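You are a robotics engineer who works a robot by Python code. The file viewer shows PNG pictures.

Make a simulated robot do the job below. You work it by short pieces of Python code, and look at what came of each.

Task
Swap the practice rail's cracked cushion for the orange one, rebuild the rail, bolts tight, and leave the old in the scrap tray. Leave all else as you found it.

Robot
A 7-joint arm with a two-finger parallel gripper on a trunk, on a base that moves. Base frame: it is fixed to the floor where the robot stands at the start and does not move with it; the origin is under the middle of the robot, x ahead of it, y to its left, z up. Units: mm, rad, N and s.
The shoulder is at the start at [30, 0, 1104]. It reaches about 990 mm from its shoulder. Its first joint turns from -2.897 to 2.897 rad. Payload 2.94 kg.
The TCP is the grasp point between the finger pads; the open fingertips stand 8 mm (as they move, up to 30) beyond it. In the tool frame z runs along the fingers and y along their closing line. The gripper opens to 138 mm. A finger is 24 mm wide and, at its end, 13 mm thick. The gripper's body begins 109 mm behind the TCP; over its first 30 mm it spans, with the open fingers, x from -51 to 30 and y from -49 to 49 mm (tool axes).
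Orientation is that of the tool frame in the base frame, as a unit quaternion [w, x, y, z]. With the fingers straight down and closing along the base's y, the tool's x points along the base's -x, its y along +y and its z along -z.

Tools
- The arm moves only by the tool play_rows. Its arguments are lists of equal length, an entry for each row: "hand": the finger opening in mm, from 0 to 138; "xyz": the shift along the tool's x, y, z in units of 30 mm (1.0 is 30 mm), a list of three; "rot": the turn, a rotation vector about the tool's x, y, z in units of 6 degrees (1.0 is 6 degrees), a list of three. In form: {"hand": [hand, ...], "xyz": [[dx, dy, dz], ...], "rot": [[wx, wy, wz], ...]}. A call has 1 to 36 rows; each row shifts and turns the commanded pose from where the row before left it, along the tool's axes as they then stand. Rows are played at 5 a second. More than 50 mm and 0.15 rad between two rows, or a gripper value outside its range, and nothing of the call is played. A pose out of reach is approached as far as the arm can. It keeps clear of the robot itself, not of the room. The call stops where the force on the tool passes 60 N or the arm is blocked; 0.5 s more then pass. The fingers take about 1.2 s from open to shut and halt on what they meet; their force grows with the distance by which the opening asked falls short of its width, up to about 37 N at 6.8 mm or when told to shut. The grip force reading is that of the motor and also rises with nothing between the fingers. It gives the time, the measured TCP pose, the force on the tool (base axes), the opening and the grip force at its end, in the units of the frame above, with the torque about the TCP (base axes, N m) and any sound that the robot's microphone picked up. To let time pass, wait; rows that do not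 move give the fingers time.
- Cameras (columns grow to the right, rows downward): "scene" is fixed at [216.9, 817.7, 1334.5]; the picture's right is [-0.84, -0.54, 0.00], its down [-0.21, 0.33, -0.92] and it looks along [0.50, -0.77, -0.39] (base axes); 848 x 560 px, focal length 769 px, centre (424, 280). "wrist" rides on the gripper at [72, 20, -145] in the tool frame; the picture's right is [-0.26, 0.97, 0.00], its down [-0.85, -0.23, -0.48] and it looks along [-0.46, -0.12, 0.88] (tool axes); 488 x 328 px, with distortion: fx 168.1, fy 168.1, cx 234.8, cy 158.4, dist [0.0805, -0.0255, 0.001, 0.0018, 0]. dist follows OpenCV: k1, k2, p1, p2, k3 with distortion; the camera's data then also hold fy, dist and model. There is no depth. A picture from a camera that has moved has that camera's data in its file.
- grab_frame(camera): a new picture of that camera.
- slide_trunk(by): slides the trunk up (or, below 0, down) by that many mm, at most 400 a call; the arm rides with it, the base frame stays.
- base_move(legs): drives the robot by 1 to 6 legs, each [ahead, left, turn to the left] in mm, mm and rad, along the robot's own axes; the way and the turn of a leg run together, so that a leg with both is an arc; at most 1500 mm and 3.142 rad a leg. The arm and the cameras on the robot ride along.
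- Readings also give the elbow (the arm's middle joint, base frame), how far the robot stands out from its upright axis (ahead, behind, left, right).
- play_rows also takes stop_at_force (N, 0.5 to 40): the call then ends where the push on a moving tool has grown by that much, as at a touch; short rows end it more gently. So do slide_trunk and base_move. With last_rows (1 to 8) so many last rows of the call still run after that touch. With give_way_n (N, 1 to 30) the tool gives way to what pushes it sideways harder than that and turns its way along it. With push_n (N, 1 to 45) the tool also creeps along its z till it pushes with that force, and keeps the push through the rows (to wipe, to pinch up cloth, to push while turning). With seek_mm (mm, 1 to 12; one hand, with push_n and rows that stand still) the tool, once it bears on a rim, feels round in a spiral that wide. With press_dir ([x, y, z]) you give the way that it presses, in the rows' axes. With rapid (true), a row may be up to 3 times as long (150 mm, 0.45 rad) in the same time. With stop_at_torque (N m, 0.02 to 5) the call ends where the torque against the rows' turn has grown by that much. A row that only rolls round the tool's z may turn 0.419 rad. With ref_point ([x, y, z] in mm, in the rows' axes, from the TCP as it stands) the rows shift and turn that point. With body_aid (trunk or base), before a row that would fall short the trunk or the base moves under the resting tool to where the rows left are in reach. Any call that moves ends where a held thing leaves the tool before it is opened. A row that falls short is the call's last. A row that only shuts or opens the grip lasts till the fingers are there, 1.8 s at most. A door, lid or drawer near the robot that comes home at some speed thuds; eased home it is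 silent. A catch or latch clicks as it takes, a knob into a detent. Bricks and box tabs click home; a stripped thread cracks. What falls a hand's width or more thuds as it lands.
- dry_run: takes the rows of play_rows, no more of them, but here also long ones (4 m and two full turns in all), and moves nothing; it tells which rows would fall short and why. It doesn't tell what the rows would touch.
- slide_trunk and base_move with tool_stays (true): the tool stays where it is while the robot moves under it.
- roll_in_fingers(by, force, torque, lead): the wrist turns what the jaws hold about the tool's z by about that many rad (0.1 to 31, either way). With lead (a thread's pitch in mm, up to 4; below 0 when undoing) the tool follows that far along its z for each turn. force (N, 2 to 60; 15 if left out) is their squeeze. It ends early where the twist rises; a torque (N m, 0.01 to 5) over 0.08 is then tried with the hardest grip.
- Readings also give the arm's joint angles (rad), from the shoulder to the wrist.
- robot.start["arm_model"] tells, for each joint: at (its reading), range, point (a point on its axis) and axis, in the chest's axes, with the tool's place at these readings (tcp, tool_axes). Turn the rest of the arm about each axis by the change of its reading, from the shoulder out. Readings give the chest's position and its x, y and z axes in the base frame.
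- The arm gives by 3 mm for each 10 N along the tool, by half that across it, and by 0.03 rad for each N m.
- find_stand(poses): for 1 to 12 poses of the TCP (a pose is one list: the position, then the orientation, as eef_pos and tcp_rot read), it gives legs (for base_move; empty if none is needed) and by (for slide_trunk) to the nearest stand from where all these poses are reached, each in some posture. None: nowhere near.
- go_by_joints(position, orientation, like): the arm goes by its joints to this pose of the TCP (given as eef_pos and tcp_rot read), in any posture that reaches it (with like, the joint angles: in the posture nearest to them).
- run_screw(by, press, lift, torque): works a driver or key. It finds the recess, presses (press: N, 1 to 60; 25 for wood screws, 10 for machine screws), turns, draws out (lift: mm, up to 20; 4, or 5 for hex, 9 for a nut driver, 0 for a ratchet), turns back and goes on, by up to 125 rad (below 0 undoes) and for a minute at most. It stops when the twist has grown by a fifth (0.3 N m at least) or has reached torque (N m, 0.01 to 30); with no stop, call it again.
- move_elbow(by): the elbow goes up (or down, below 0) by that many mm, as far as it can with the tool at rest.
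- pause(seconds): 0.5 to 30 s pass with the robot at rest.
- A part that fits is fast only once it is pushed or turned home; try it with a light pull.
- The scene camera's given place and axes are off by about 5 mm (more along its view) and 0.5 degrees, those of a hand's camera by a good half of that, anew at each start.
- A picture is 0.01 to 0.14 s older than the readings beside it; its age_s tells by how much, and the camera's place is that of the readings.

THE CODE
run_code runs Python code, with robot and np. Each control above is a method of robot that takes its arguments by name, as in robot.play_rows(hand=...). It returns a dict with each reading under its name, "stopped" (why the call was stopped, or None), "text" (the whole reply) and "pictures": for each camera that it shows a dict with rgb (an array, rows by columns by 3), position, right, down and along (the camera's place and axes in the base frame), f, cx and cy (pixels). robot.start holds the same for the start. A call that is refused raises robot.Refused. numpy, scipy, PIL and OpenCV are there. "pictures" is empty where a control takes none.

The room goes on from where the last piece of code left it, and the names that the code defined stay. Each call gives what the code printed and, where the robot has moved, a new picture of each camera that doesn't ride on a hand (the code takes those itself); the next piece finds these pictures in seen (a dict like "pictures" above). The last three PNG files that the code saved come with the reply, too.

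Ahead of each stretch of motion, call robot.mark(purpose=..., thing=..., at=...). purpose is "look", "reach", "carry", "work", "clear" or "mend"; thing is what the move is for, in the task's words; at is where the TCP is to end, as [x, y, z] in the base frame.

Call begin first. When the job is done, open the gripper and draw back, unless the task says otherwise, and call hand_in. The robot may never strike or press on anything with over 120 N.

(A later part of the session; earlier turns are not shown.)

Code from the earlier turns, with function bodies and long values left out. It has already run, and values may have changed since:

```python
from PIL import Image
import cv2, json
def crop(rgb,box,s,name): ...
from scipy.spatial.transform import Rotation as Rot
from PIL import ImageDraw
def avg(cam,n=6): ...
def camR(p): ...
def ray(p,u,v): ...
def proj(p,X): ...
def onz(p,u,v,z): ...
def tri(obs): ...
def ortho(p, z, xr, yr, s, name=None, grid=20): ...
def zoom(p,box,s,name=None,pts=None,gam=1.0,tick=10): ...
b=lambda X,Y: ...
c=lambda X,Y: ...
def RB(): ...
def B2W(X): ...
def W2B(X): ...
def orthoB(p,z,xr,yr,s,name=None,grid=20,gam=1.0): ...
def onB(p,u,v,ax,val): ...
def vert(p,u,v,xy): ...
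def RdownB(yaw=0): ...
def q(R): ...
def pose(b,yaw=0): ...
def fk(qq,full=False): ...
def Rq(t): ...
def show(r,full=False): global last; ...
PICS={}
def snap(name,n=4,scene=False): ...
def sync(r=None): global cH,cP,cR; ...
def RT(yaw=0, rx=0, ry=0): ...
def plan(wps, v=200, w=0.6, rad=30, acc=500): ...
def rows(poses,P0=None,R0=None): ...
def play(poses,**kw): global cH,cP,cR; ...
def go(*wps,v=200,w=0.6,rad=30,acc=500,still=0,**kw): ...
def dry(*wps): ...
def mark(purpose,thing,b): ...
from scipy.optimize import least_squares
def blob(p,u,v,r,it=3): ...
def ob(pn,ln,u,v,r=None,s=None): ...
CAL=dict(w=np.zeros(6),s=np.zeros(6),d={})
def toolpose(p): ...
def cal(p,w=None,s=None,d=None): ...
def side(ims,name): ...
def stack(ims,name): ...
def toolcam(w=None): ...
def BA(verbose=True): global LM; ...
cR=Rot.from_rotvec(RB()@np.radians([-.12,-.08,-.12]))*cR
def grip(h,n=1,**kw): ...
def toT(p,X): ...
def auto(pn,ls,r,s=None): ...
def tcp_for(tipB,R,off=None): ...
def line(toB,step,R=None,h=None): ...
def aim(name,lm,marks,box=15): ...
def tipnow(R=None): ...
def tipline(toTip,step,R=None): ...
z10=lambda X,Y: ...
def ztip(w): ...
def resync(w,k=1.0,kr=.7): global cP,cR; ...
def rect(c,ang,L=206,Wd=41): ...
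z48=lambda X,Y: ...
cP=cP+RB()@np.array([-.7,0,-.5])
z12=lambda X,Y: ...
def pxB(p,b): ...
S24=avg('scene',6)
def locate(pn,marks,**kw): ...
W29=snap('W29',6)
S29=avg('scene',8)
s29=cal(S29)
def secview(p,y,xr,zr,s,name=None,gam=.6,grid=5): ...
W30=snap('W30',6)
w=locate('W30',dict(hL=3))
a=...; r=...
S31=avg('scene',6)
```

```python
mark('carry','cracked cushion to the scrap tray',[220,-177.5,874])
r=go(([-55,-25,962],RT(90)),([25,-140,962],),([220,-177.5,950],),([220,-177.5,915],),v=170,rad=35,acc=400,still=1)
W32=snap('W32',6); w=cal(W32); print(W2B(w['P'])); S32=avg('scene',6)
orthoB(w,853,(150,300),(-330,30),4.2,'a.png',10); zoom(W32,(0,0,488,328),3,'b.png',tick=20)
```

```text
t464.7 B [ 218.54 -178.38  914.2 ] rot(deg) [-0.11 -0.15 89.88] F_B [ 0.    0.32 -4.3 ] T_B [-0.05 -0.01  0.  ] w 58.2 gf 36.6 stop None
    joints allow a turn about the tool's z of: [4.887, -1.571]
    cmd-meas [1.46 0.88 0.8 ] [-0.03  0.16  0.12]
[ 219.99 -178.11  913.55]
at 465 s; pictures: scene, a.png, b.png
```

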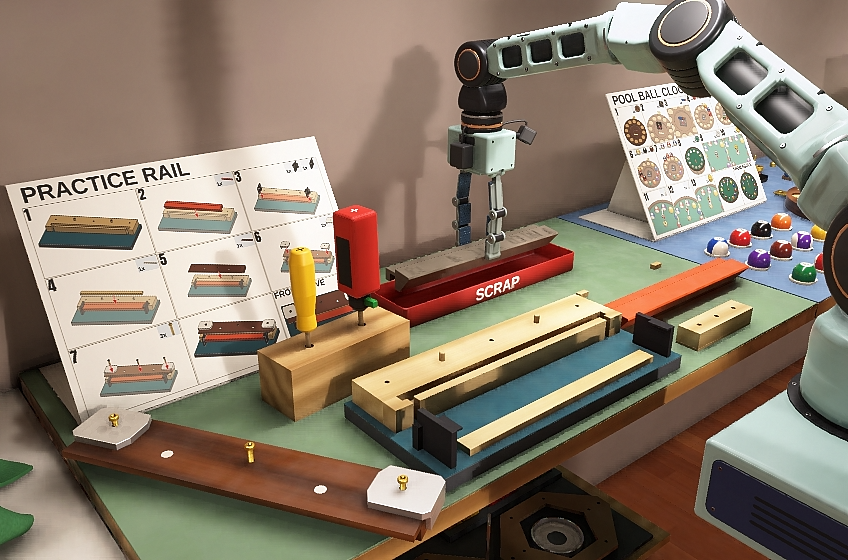

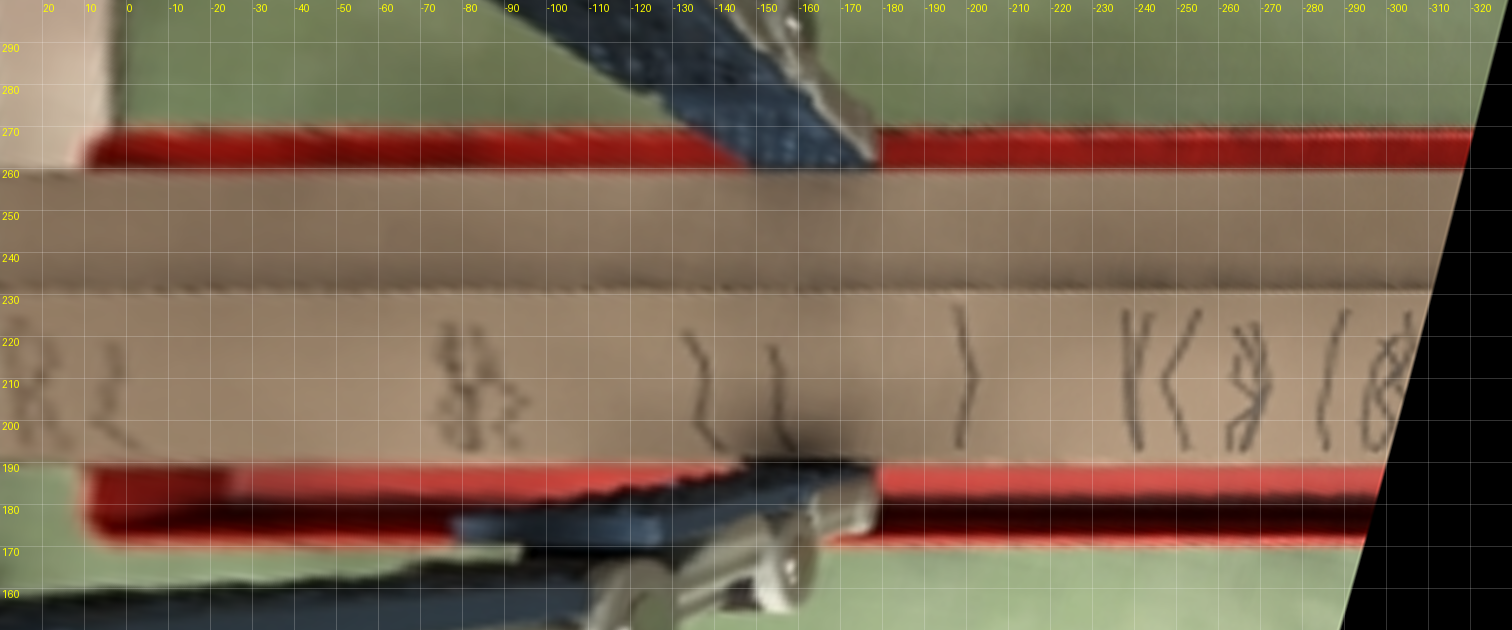

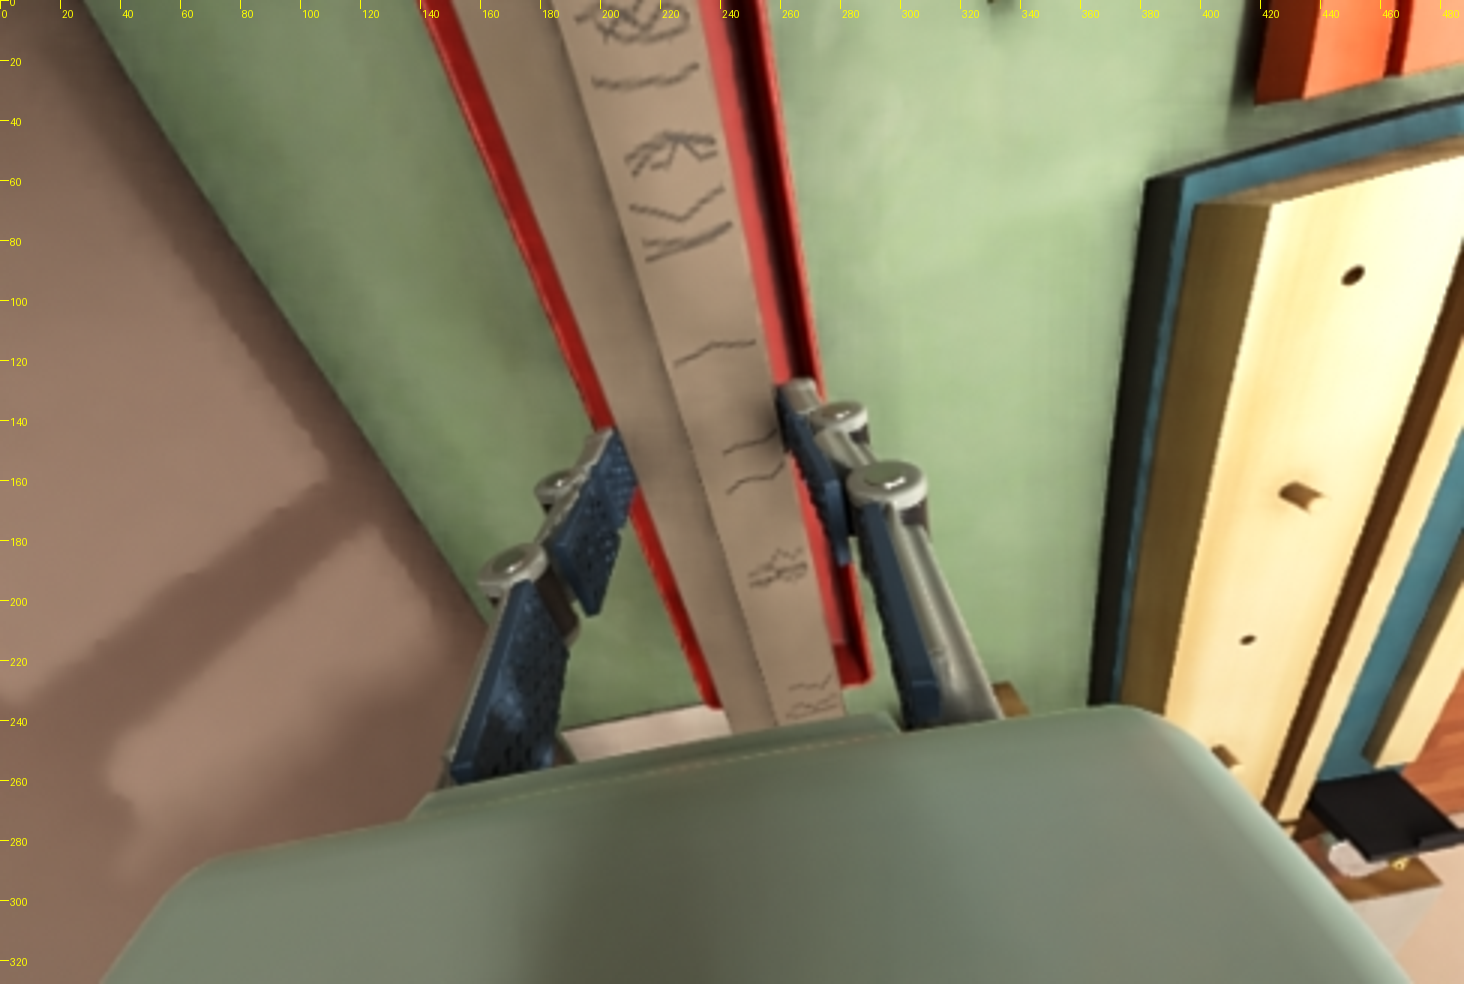

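```python
a=W2B(cP)
ps=plan([([a[0],a[1],881],)],v=60); ps+=[(B2W([a[0],a[1],881-k]),cR,0) for k in np.arange(1,11.1,1.0)]
r=play(ps,stop_at_force=4)
S33=avg('scene',4); zoom(S33,(360,200,585,330),6.5,'a.png',gam=.8)
```

```text
t468.2 B [ 221.65 -176.95  876.3 ] rot(deg) [-0.11 -0.15 89.88] F_B [ 0.51  0.06 -2.2 ] T_B [-0.03  0.01  0.02] w 58.2 gf 35.9 stop stopped in row 12: the force on the tool changed by as much as was asked; the commanded pose now lies on the row's line, as far along as the tool got
    joints allow a turn about the tool's z of: [4.887, -1.571]
    stopped in row 12: the force on the tool changed by as much as was asked; the commanded pose now lies on the row's line, as far along as the tool got
at 468 s; pictures: scene, a.png
```

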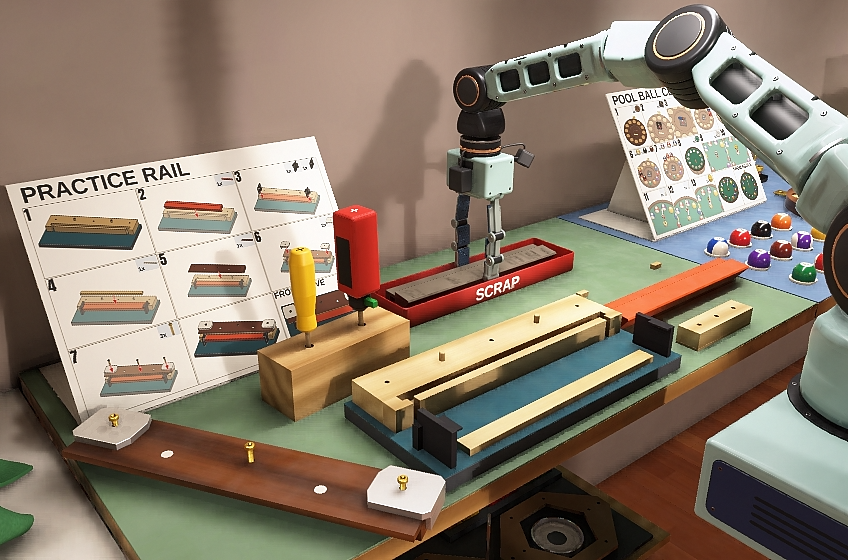

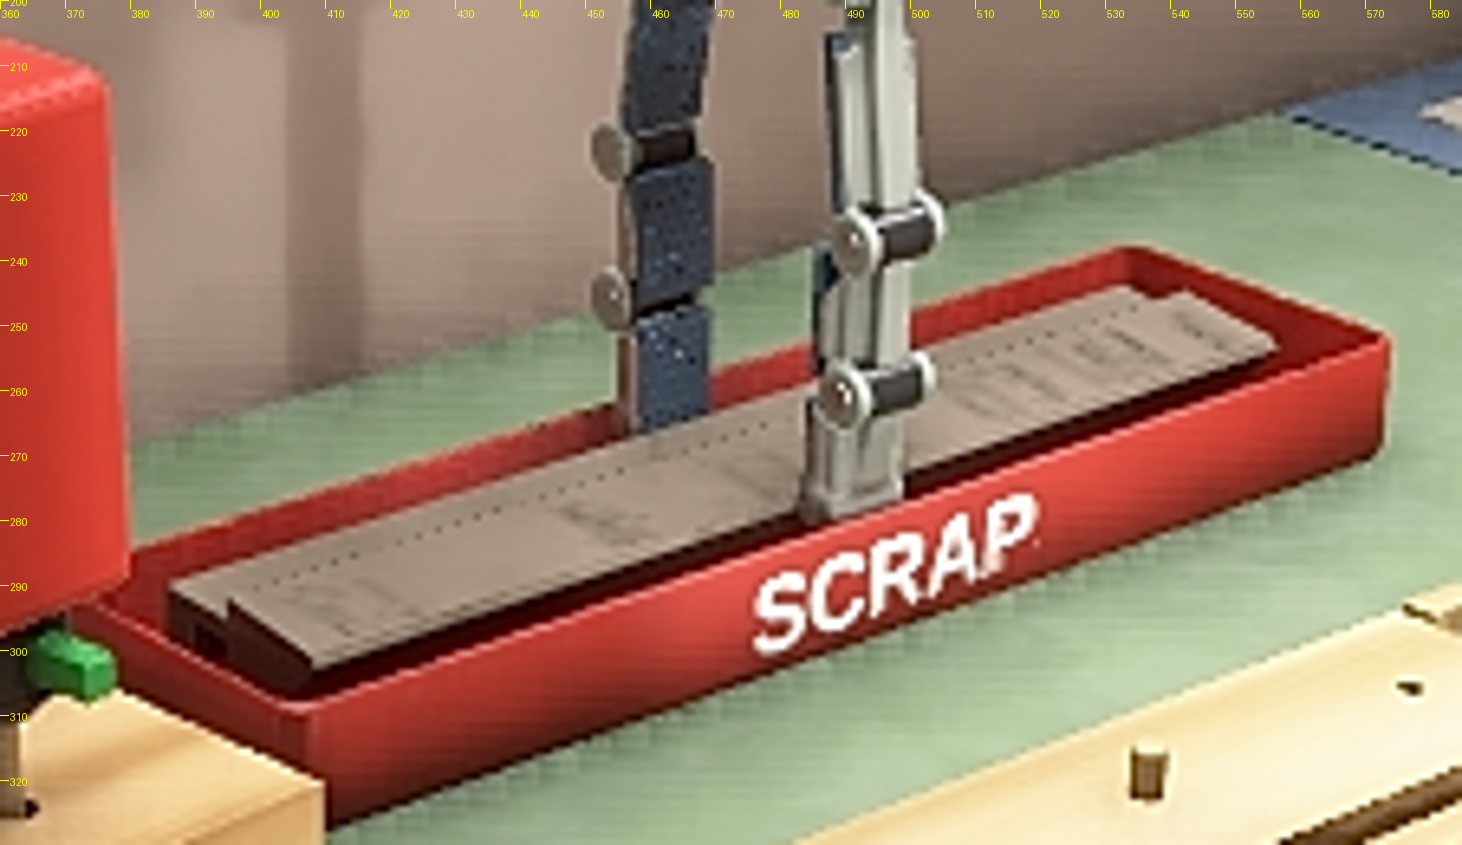

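```python
mark('clear','cracked cushion',W2B(cP)+[0,0,45])
r=play([(cP,cR,h) for h in (60,64,64)]); a=W2B(cP)
mark('reach','orange cushion',[-22.3,-389,872])
r=go(([a[0],a[1],930],RT(90),64),([-12,-380,930],RT(90),74),([-22.3,-389,900],RT(90),72),v=220,rad=22,still=1)
W33=snap('W33',6); S34=avg('scene',6); zoom(W33,(0,0,488,328),3,'b.png',tick=20,pts=None)
w=locate('W33',dict(h1=5,h2=5,h3=5))
orthoB(w,846.5,(-75,25),(-520,-205),4.8,'a.png',10)
```

```text
t469.1 B [ 220.82 -177.95  878.4 ] rot(deg) [-0.11 -0.15 89.88] F_B [-0.19  0.25  0.  ] T_B [ 0.03 -0.01  0.01] w 63.7 gf 0.1 stop None
    mean force: [0.05, -0.08, -0.32]
    joints allow a turn about the tool's z of: [4.887, -1.571]
    cmd-meas [ 0.83  1.   -2.1 ] [0. 0. 0.]
t472.1 B [ -24.7  -390.57  901.7 ] rot(deg) [ 0.02 -0.13 89.97] F_B [-0.22  0.03  0.7 ] T_B [-0.02 -0.03 -0.01] w 72.5 gf 0.0 stop None
    joints allow a turn about the tool's z of: [5.934, -1.396]
    cmd-meas [ 2.4   1.57 -1.7 ] [-0.09  0.07  0.03]
W33 tcp [ -24.83 -391.02  901.92] d [ 0.04 -0.46 -0.17] [-0.01 -0.    0.  ] res [1.37 2.14 0.07]
at 472 s; pictures: scene, b.png, a.png
```

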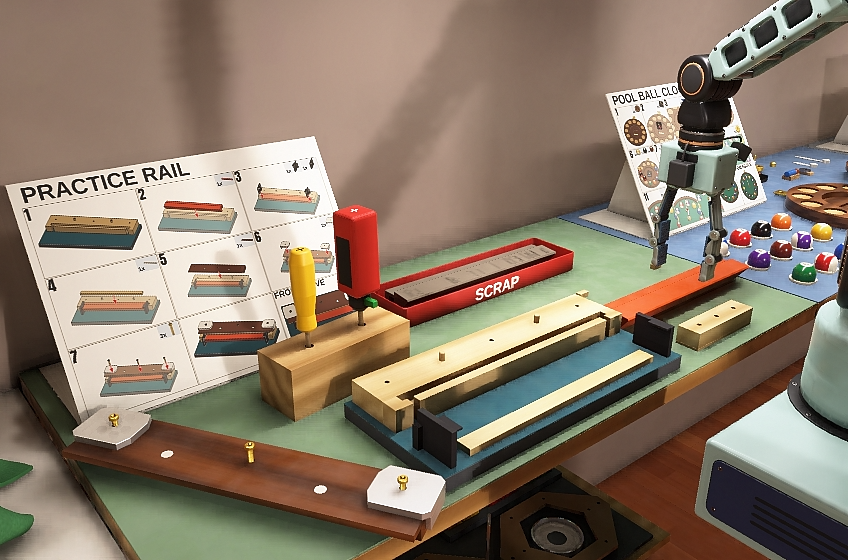

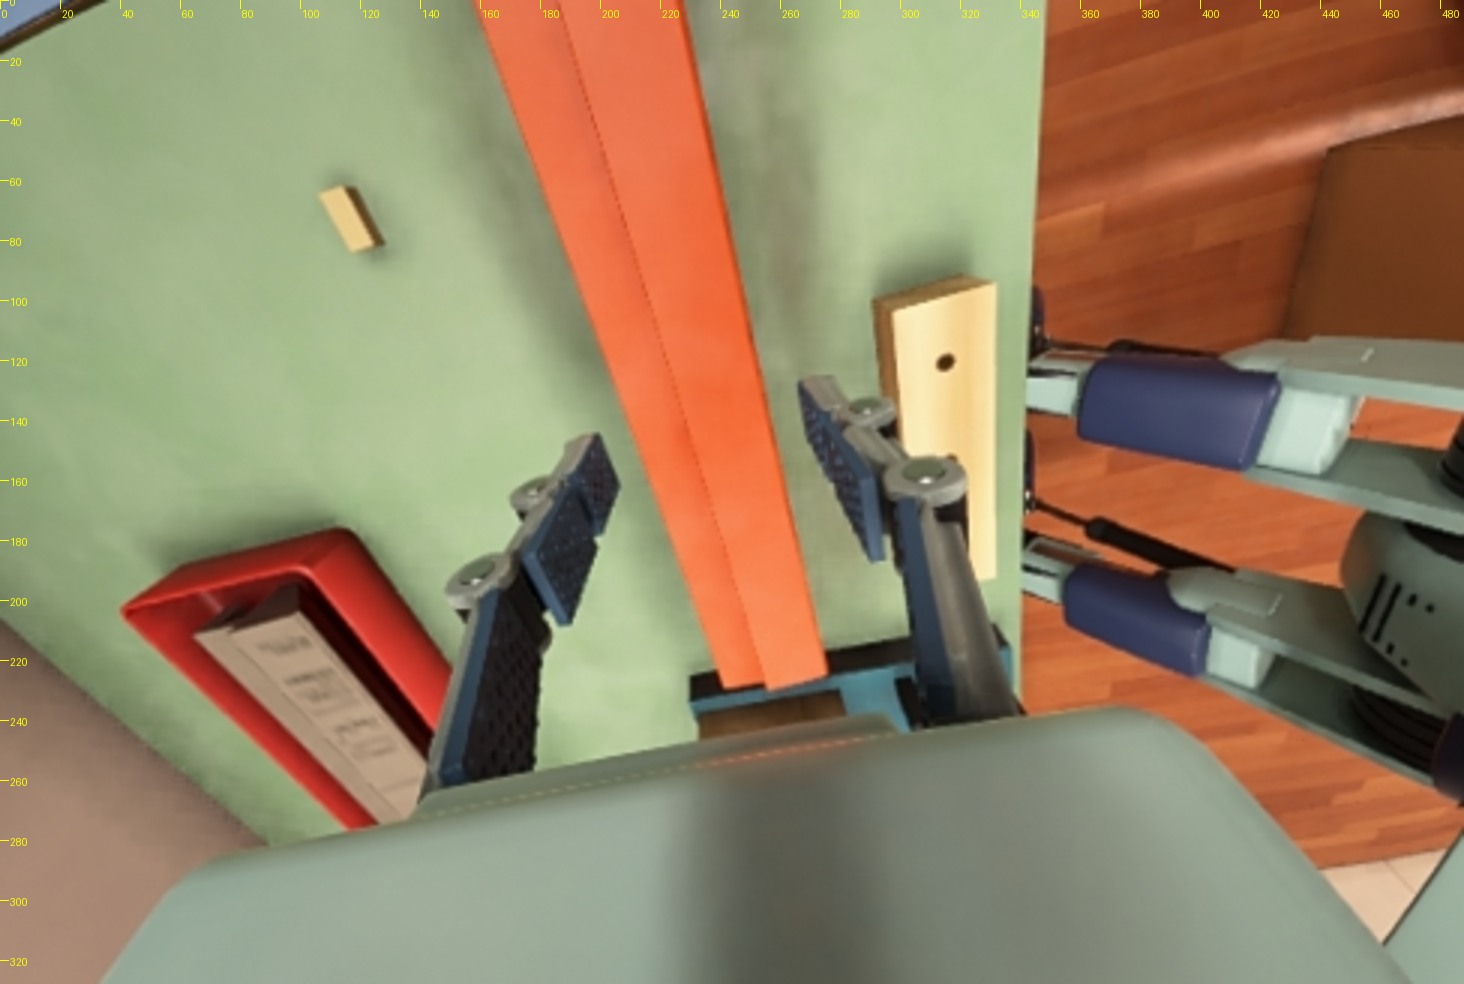

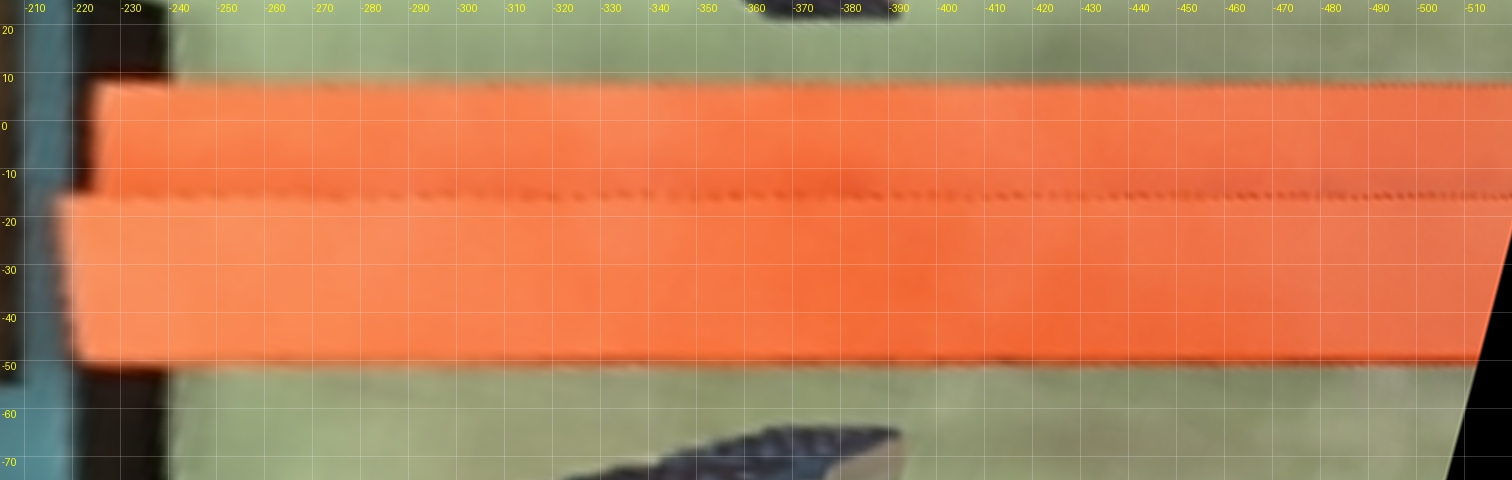

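```python
w=locate('W33',dict(h3=5)); resync(w,1)
r=go(([-21.8,-389.3,871.8],RT(90),68),v=60,still=1,stop_at_force=4)
r=grip(0,2)
W34=snap('W34',6); w=locate('W34',dict(h3=6)); OR_TCP=W2B(w['P'])
if r['width']>50:
    a=W2B(cP); mark('carry','orange cushion to the rail',[-62.3,0,899.6])
    r=go(([a[0],a[1],958],RT(90)),([-62.3,-30,960],),([-62.3,0,955],),([-62.3,0,930],),v=170,rad=25,acc=350,still=2)
    W35=snap('W35',8); S35=avg('scene',8)
    zoom(W35,(0,0,488,328),3,'b.png',tick=20); zoom(S35,(385,270,645,440),5.8,'a.png',gam=.7,tick=20)
```

```text
W33 tcp [ -24.8  -390.9   901.95] d [ 0.07 -0.34 -0.13] [-0.01 -0.    0.01] res [0.14]
t473.9 B [ -20.26 -388.71  872.4 ] rot(deg) [ 0.13  0.02 89.97] F_B [ 0.32  0.31 -0.5 ] T_B [0.01 0.01 0.01] w 67.8 gf 0.1 stop None
    joints allow a turn about the tool's z of: [5.934, -1.396]
    cmd-meas [-1.54 -0.59 -0.6 ] [-0.07 -0.09  0.03]
t474.9 B [ -19.79 -389.5   873.1 ] rot(deg) [ 0.25  0.04 90.13] F_B [-1.35  0.93  0.1 ] T_B [0.25 0.08 0.09] w 57.9 gf 36.9 stop None
    mean force: [-1.12, 0.81, 0.37]
    joints allow a turn about the tool's z of: [5.934, -1.396]
    cmd-meas [-2.01  0.2  -1.3 ] [-0.13 -0.19 -0.13]
W34 tcp [ -20.08 -389.46  872.96] d [-0.25  0.18  0.2 ] [ 0.    0.01 -0.  ] res [0.12]
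t479.0 B [-60.52   0.   929.7 ] rot(deg) [ 0.11  0.15 90.13] F_B [-1.26  0.01 -3.7 ] T_B [ 0.    0.03 -0.05] w 58.4 gf 36.4 stop None
    mean force: [0.16, -0.04, -4.08]
    joints allow a turn about the tool's z of: [4.538, -2.618]
    cmd-meas [-1.78 -0.    0.3 ] [ 0.03 -0.16 -0.13]
at 479 s; pictures: scene, b.png, a.png
```

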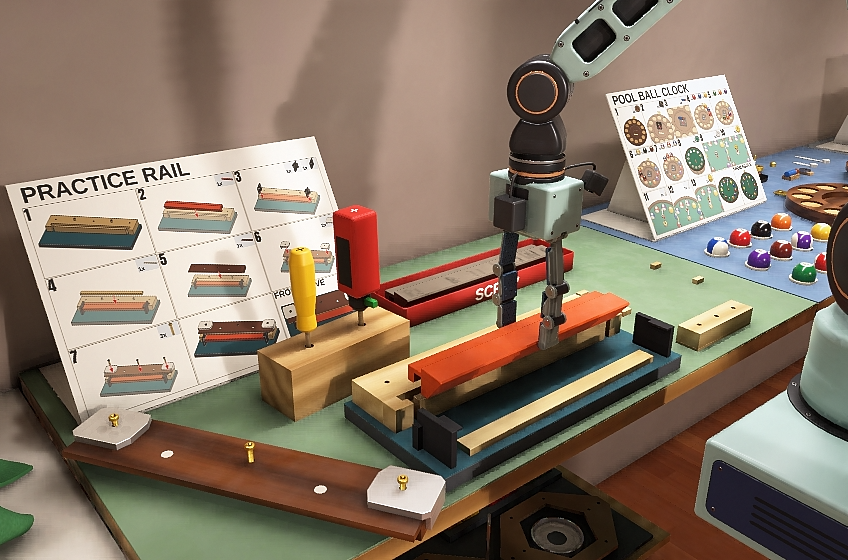

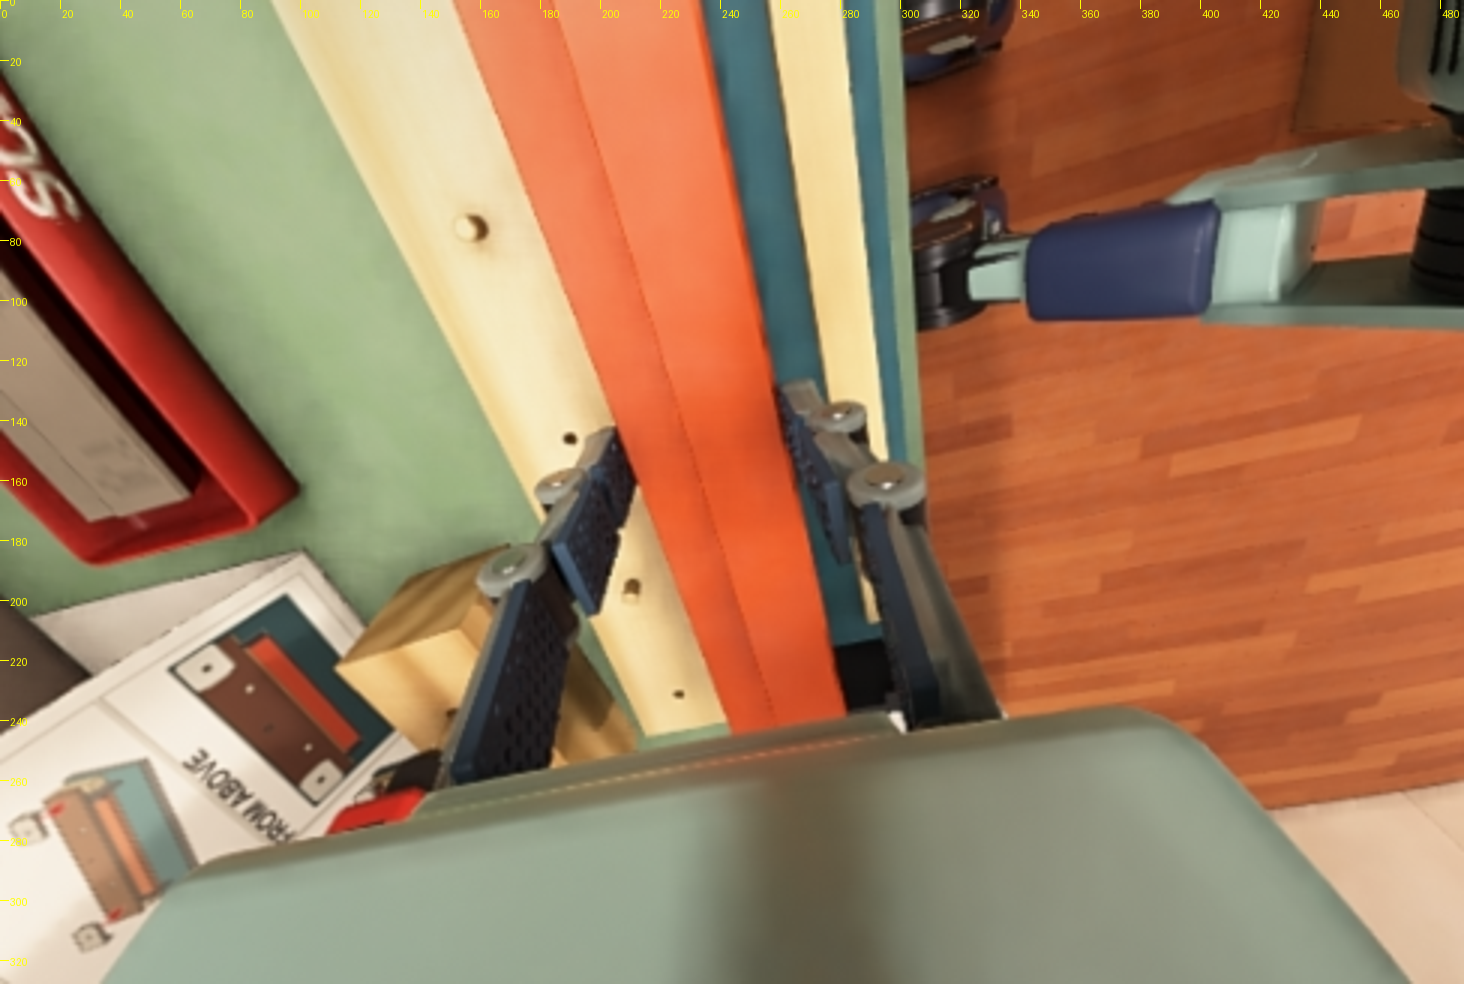

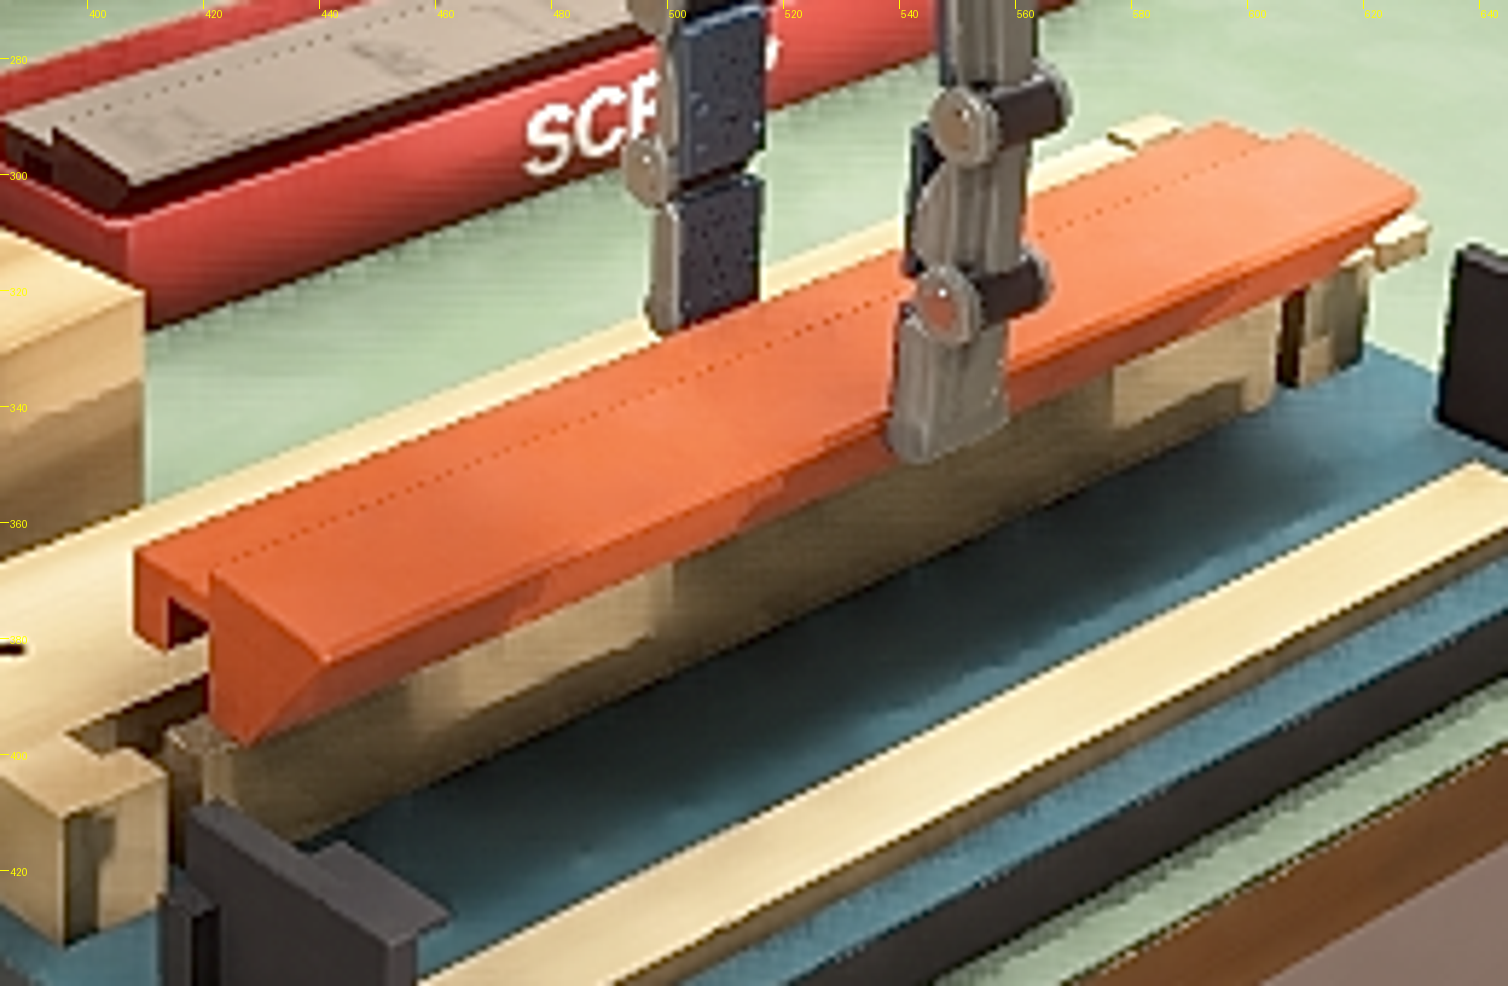

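```python
from scipy.ndimage import map_coordinates, gaussian_filter1d
def edge(p,A,Bp,nrm,half=3.0,n=30,ret=False):
    # offsets (mm along nrm) of the strongest edge near the line A-B (bench frame); gives the fit at A and B
    A=np.array(A,float);Bp=np.array(Bp,float);nrm=np.array(nrm,float); ts=np.linspace(0,1,n); os_=np.arange(-half-1.5,half+1.5,.1); out=[]
    img=p['rgb'].astype(float); L=np.linalg.norm(Bp-A)
    for t in ts:
        pr=0
        for dt in np.linspace(-.5,.5,7)/n:
            uv=proj(p,B2W(A+(Bp-A)*(t+dt)+os_[:,None]*nrm))-.5
            pr=pr+np.stack([map_coordinates(img[...,c_],[uv[:,1],uv[:,0]],order=1,mode='nearest') for c_ in range(3)],1)
        g=np.linalg.norm(gaussian_filter1d(pr,4,axis=0,order=1),axis=1); g[np.abs(os_)>half]=0
        wt=np.clip(g-.5*g.max(),0,None); k=np.argmax(g); wt[np.abs(os_-os_[k])>1.8]=0
        out.append((wt*os_).sum()/wt.sum())
    out=np.array(out); sol=least_squares(lambda x:x[0]+(x[1]-x[0])*ts-out,[0,0],loss='cauchy',f_scale=.15)
    a_=A@nrm+sol.x[0]; b_=Bp@nrm+sol.x[1]
    return np.array([a_,b_,np.median(np.abs(sol.fun))])
w35=locate('W35',dict(hM=4,hL=3)); w30=locate('W30',{}); CAL['d'].pop('W30',None); w30=cal(W30); w29=cal(W29); w31=locate('W31',dict(hM=4,hL=3))
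X=[1,0,0]
for nm,p,dz in (('W29 seat',w29,0),('W30 gripped',w30,0),('W31 old up',w31,W2B(w31['P'])[2]-899.8),('W35 orange',w35,W2B(w35['P'])[2]-901.0)):
    print(nm,'tcp',W2B(p['P']),'dz',round(dz,1))
    for en,x,z in (('subrail back',29.5,868),('rear',-33,874.5+dz),('nose',-91,874.5+dz)):
        print('   ',en,edge(p,[x,-105,z],[x,-25,z],X), edge(p,[x,75,z],[x,125,z],X) if en!='subrail back' else '')
side([secview(cal(S29),165,(-100,-20),(840,890),7,gam=.7),secview(cal(S31),165,(-100,-20),(881.6,931.6),7,gam=.7)],'a.png')
side([secview(cal(S35),165,(-100,-20),(868.5,918.5),7,gam=.7),secview(cal(S35),-165,(-100,-20),(868.5,918.5),7,gam=.7)],'b.png')
side([secview(cal(S29),-165,(-100,-20),(840,890),7,gam=.7),secview(cal(S31),-165,(-100,-20),(881.6,931.6),7,gam=.7)],'c.png')
```

```text
W35 tcp [-60.83  -0.23 929.86] d [-0.32  0.25 -0.25] [-0.    0.01 -0.01] res [0.54 0.24]
W30 no marks; tcp [-62.5   -0.81 899.58]
W31 tcp [-62.    -0.98 941.39] d [ 0.39 -0.47 -0.13] [-0.02 -0.   -0.02] res [0.08 0.22]
W29 seat tcp [-62.25   0.55 928.86] dz 0
    subrail back [28.95 28.77  0.05] 
    rear [-33.87 -33.82   0.08] [-33.73 -33.93   0.15]
    nose [-91.19 -91.35   0.18] [-92.08 -91.92   0.11]
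W30 gripped tcp [-62.31  -0.6  900.08] dz 0
    subrail back [29.65 29.65  0.04] 
    rear [-33.26 -33.13   0.07] [-33.03 -33.23   0.08]
    nose [-90.8  -90.46   0.22] [-92.25 -90.44   0.3 ]
W31 old up tcp [-62.    -0.98 941.39] dz 41.6
    subrail back [29.83 29.8   0.06] 
    rear [-32.66 -32.74   0.04] [-32.83 -33.     0.11]
    nose [-90.38 -90.1    0.26] [-91.38 -90.81   0.12]
W35 orange tcp [-60.83  -0.23 929.86] dz 28.9
    subrail back [31.   30.75  0.03] 
    rear [-31.04 -31.28   0.05] [-31.6  -31.87   0.07]
    nose [-90.03 -90.02   0.09] [-90.77 -90.21   0.07]
at 479 s; pictures: a.png, b.png, c.png
```

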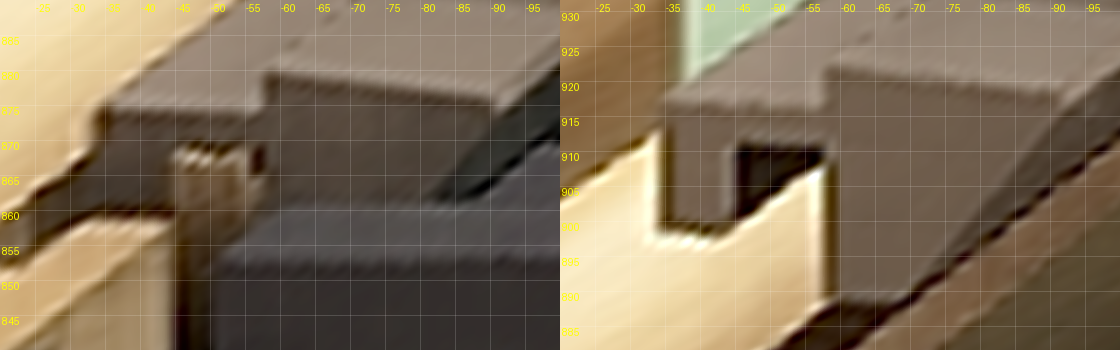

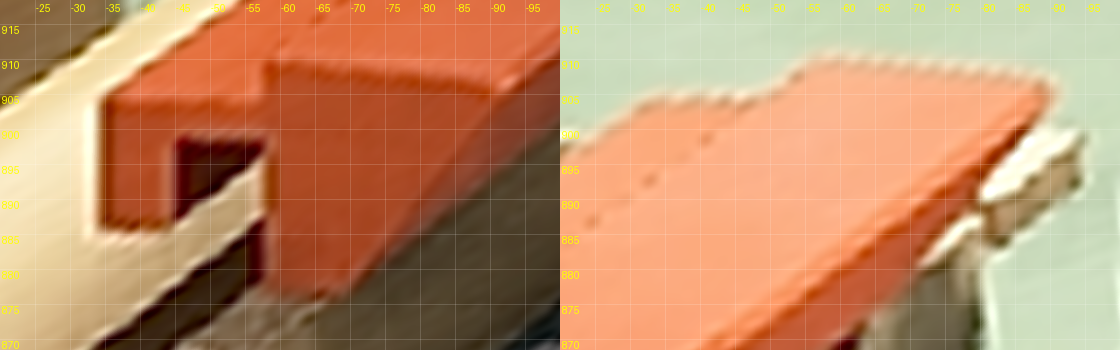

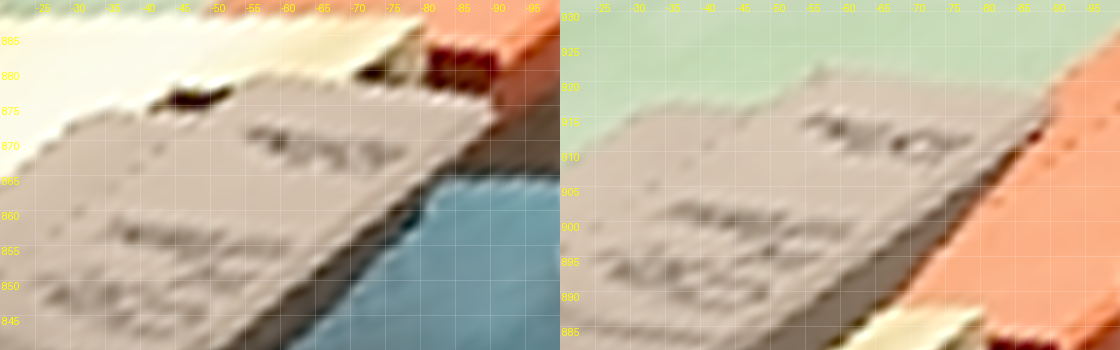

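```python
a=W2B(cP)+[-0.3,0.3,0]
mark('carry','orange cushion into its seat',[-62.3,0,900])
ps=line(a-[0,0,6],2); ps+=[(B2W(a-[0,0,k]),cR,0) for k in (8,10,12,14,16,17.5,19,20.5,22,23.5,25,26.5,27.5,28.5,29.5,30.5,31.5,32.5,33.5,34.5)]
r=play(ps,stop_at_force=10)
W36=snap('W36',6); S36=avg('scene',8); print(W2B(cal(W36)['P']))
stack([side([secview(cal(S),165,(-100,-20),(840,890),9,gam=.7) for S in (S29,S36)],'t.png') or Image.open('t.png'),side([secview(cal(S),-165,(-100,-20),(840,890),9,gam=.7) for S in (S29,S36)],'t2.png') or Image.open('t2.png')],'a.png')
```

```text
t481.1 B [-59.77   1.61 921.2 ] rot(deg) [ 0.25  0.04 90.13] F_B [-0.51 -0.06 -4.1 ] T_B [-0.04 -0.01  0.  ] w 58.4 gf 36.6 stop stopped in row 8: the force on the tool changed by as much as was asked; the commanded pose now lies on the row's line, as far along as the tool got
    joints allow a turn about the tool's z of: [5.411, -2.618]
    stopped in row 8: the force on the tool changed by as much as was asked; the commanded pose now lies on the row's line, as far along as the tool got
[-60.1    1.09 921.93]
at 481 s; pictures: scene, t.png, t2.png, a.png
```

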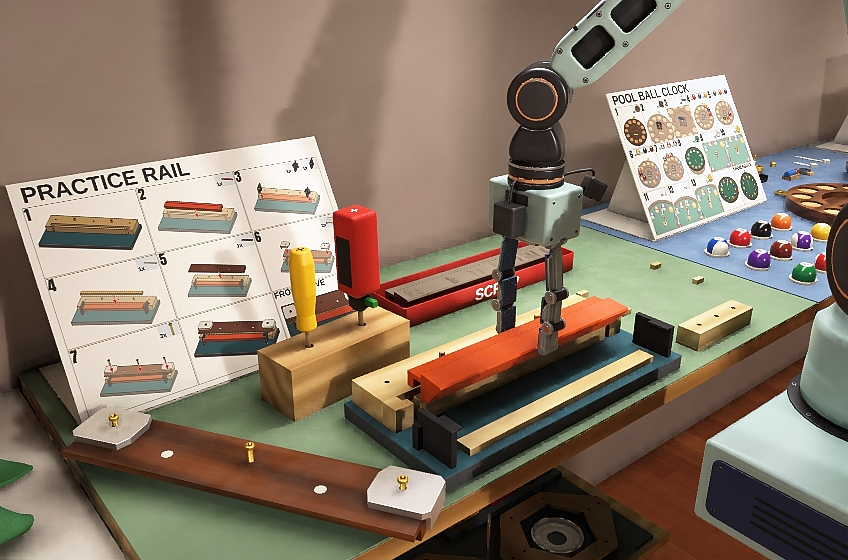

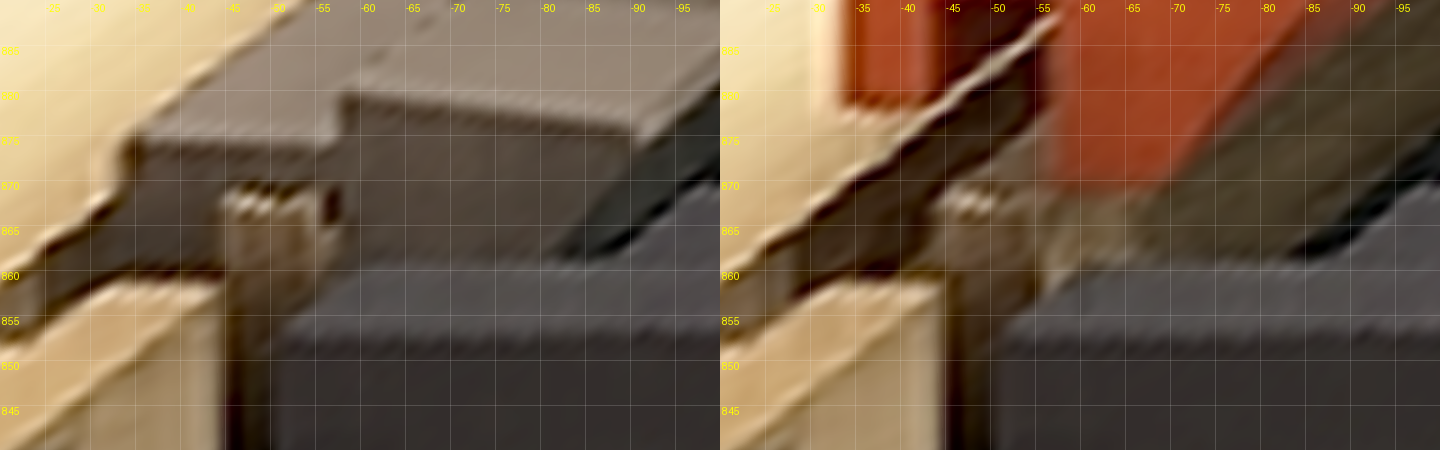

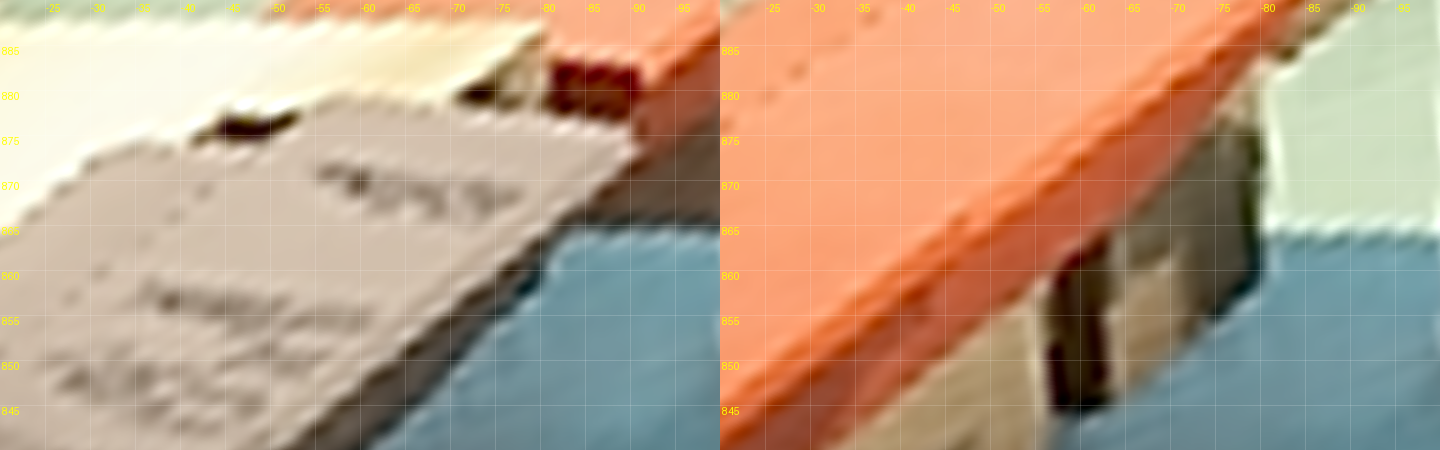

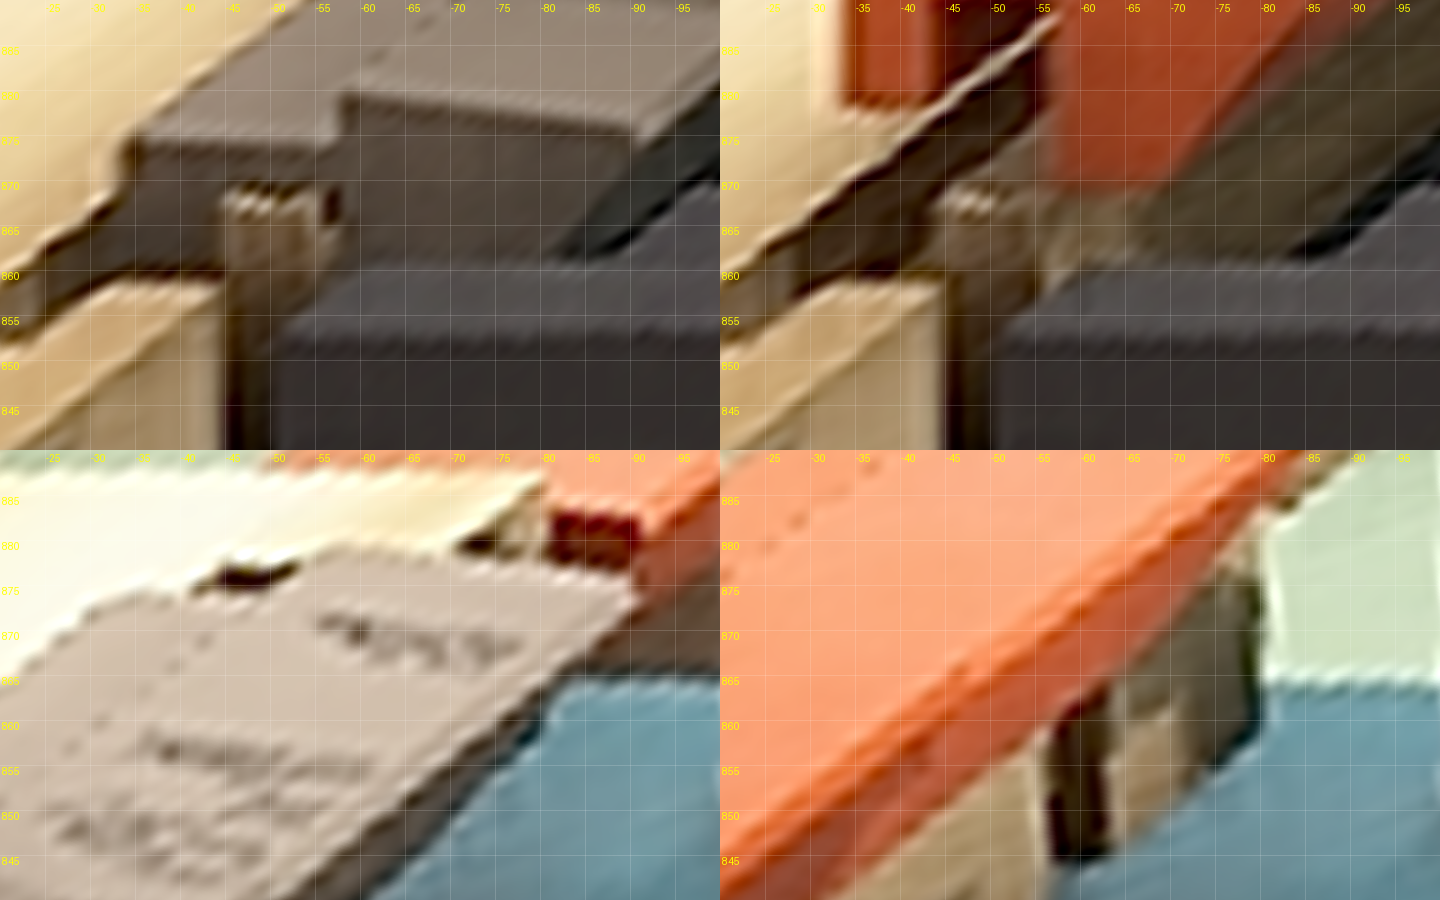

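```python
w36=cal(W36)
def rel(p,dz,nm):
    sb=edge(p,[29.5,-105,868],[29.5,-25,868],X); re=edge(p,[-32,-105,874.5+dz],[-32,-25,874.5+dz],X); re2=edge(p,[-32,75,874.5+dz],[-32,125,874.5+dz],X); no=edge(p,[-90.5,-105,874.5+dz],[-90.5,-25,874.5+dz],X); st=edge(p,[-56.3,-105,880+dz],[-56.3,-25,880+dz],X,half=2.5)
    print(nm,'tcp',W2B(p['P']),'subrail',sb,'rear',re,re2,'nose',no,'step',st)
rel(w36,21.8,'W36'); rel(w35,29.8,'W35'); rel(w30,0,'W30'); rel(w31,41.6,'W31'); rel(w29,0,'W29')
for nm,p in (('W36',w36),('W35',w35),('W31',w31),('W30',w30)):
    for l,xy,z,rr in (('dowelR top',(0,-85),880,7),('hL',(0,170),868,3)):
        u,v=proj(p,B2W([*xy,z]))[0]
        if v<236: print(nm,l,onB(p,*blob(p,u,v,rr),2,z))
side([zoom(p,(130,60,230,170),7,gam=1.5) for p in (W30,W36)],'a.png')
orthoB(cal(W32),868,(-70,40),(-200,60),5.5,'b.png',5)
```

```text
W36 tcp [-60.1    1.09 921.93] subrail [30.84 30.84  0.08] rear [-30.82 -30.77   0.06] [-30.93 -31.11   0.06] nose [-89.29 -89.24   0.07] step [-55.65 -55.73   0.08]
W35 tcp [-60.83  -0.23 929.86] subrail [31.   30.75  0.03] rear [-31.31 -31.55   0.05] [-31.86 -32.16   0.08] nose [-89.97 -89.96   0.08] step [-56.19 -56.46   0.08]
W30 tcp [-62.31  -0.6  900.08] subrail [29.65 29.65  0.04] rear [-33.26 -33.13   0.07] [-33.03 -33.23   0.08] nose [-90.8  -90.46   0.22] step [-57.99 -58.16   0.08]
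W31 tcp [-62.    -0.98 941.39] subrail [29.83 29.8   0.06] rear [-32.67 -32.74   0.04] [-32.83 -33.     0.11] nose [-90.38 -90.1    0.27] step [-57.35 -57.71   0.08]
W29 tcp [-62.25   0.55 928.86] subrail [28.95 28.77  0.05] rear [-33.87 -33.82   0.08] [-33.75 -33.86   0.13] nose [-91.19 -91.35   0.18] step [-58.46 -58.48   0.05]
W36 dowelR top [ -4.98 -83.15 880.  ]
W36 hL [  0.7  171.29 868.  ]
W35 dowelR top [ -4.94 -84.28 880.  ]
W35 hL [ -0.26 170.34 868.  ]
W31 dowelR top [ -5.76 -83.69 880.  ]
W31 hL [ -0.32 170.25 868.  ]
W30 dowelR top [ -6.52 -84.02 880.  ]
at 481 s; pictures: a.png, b.png
```

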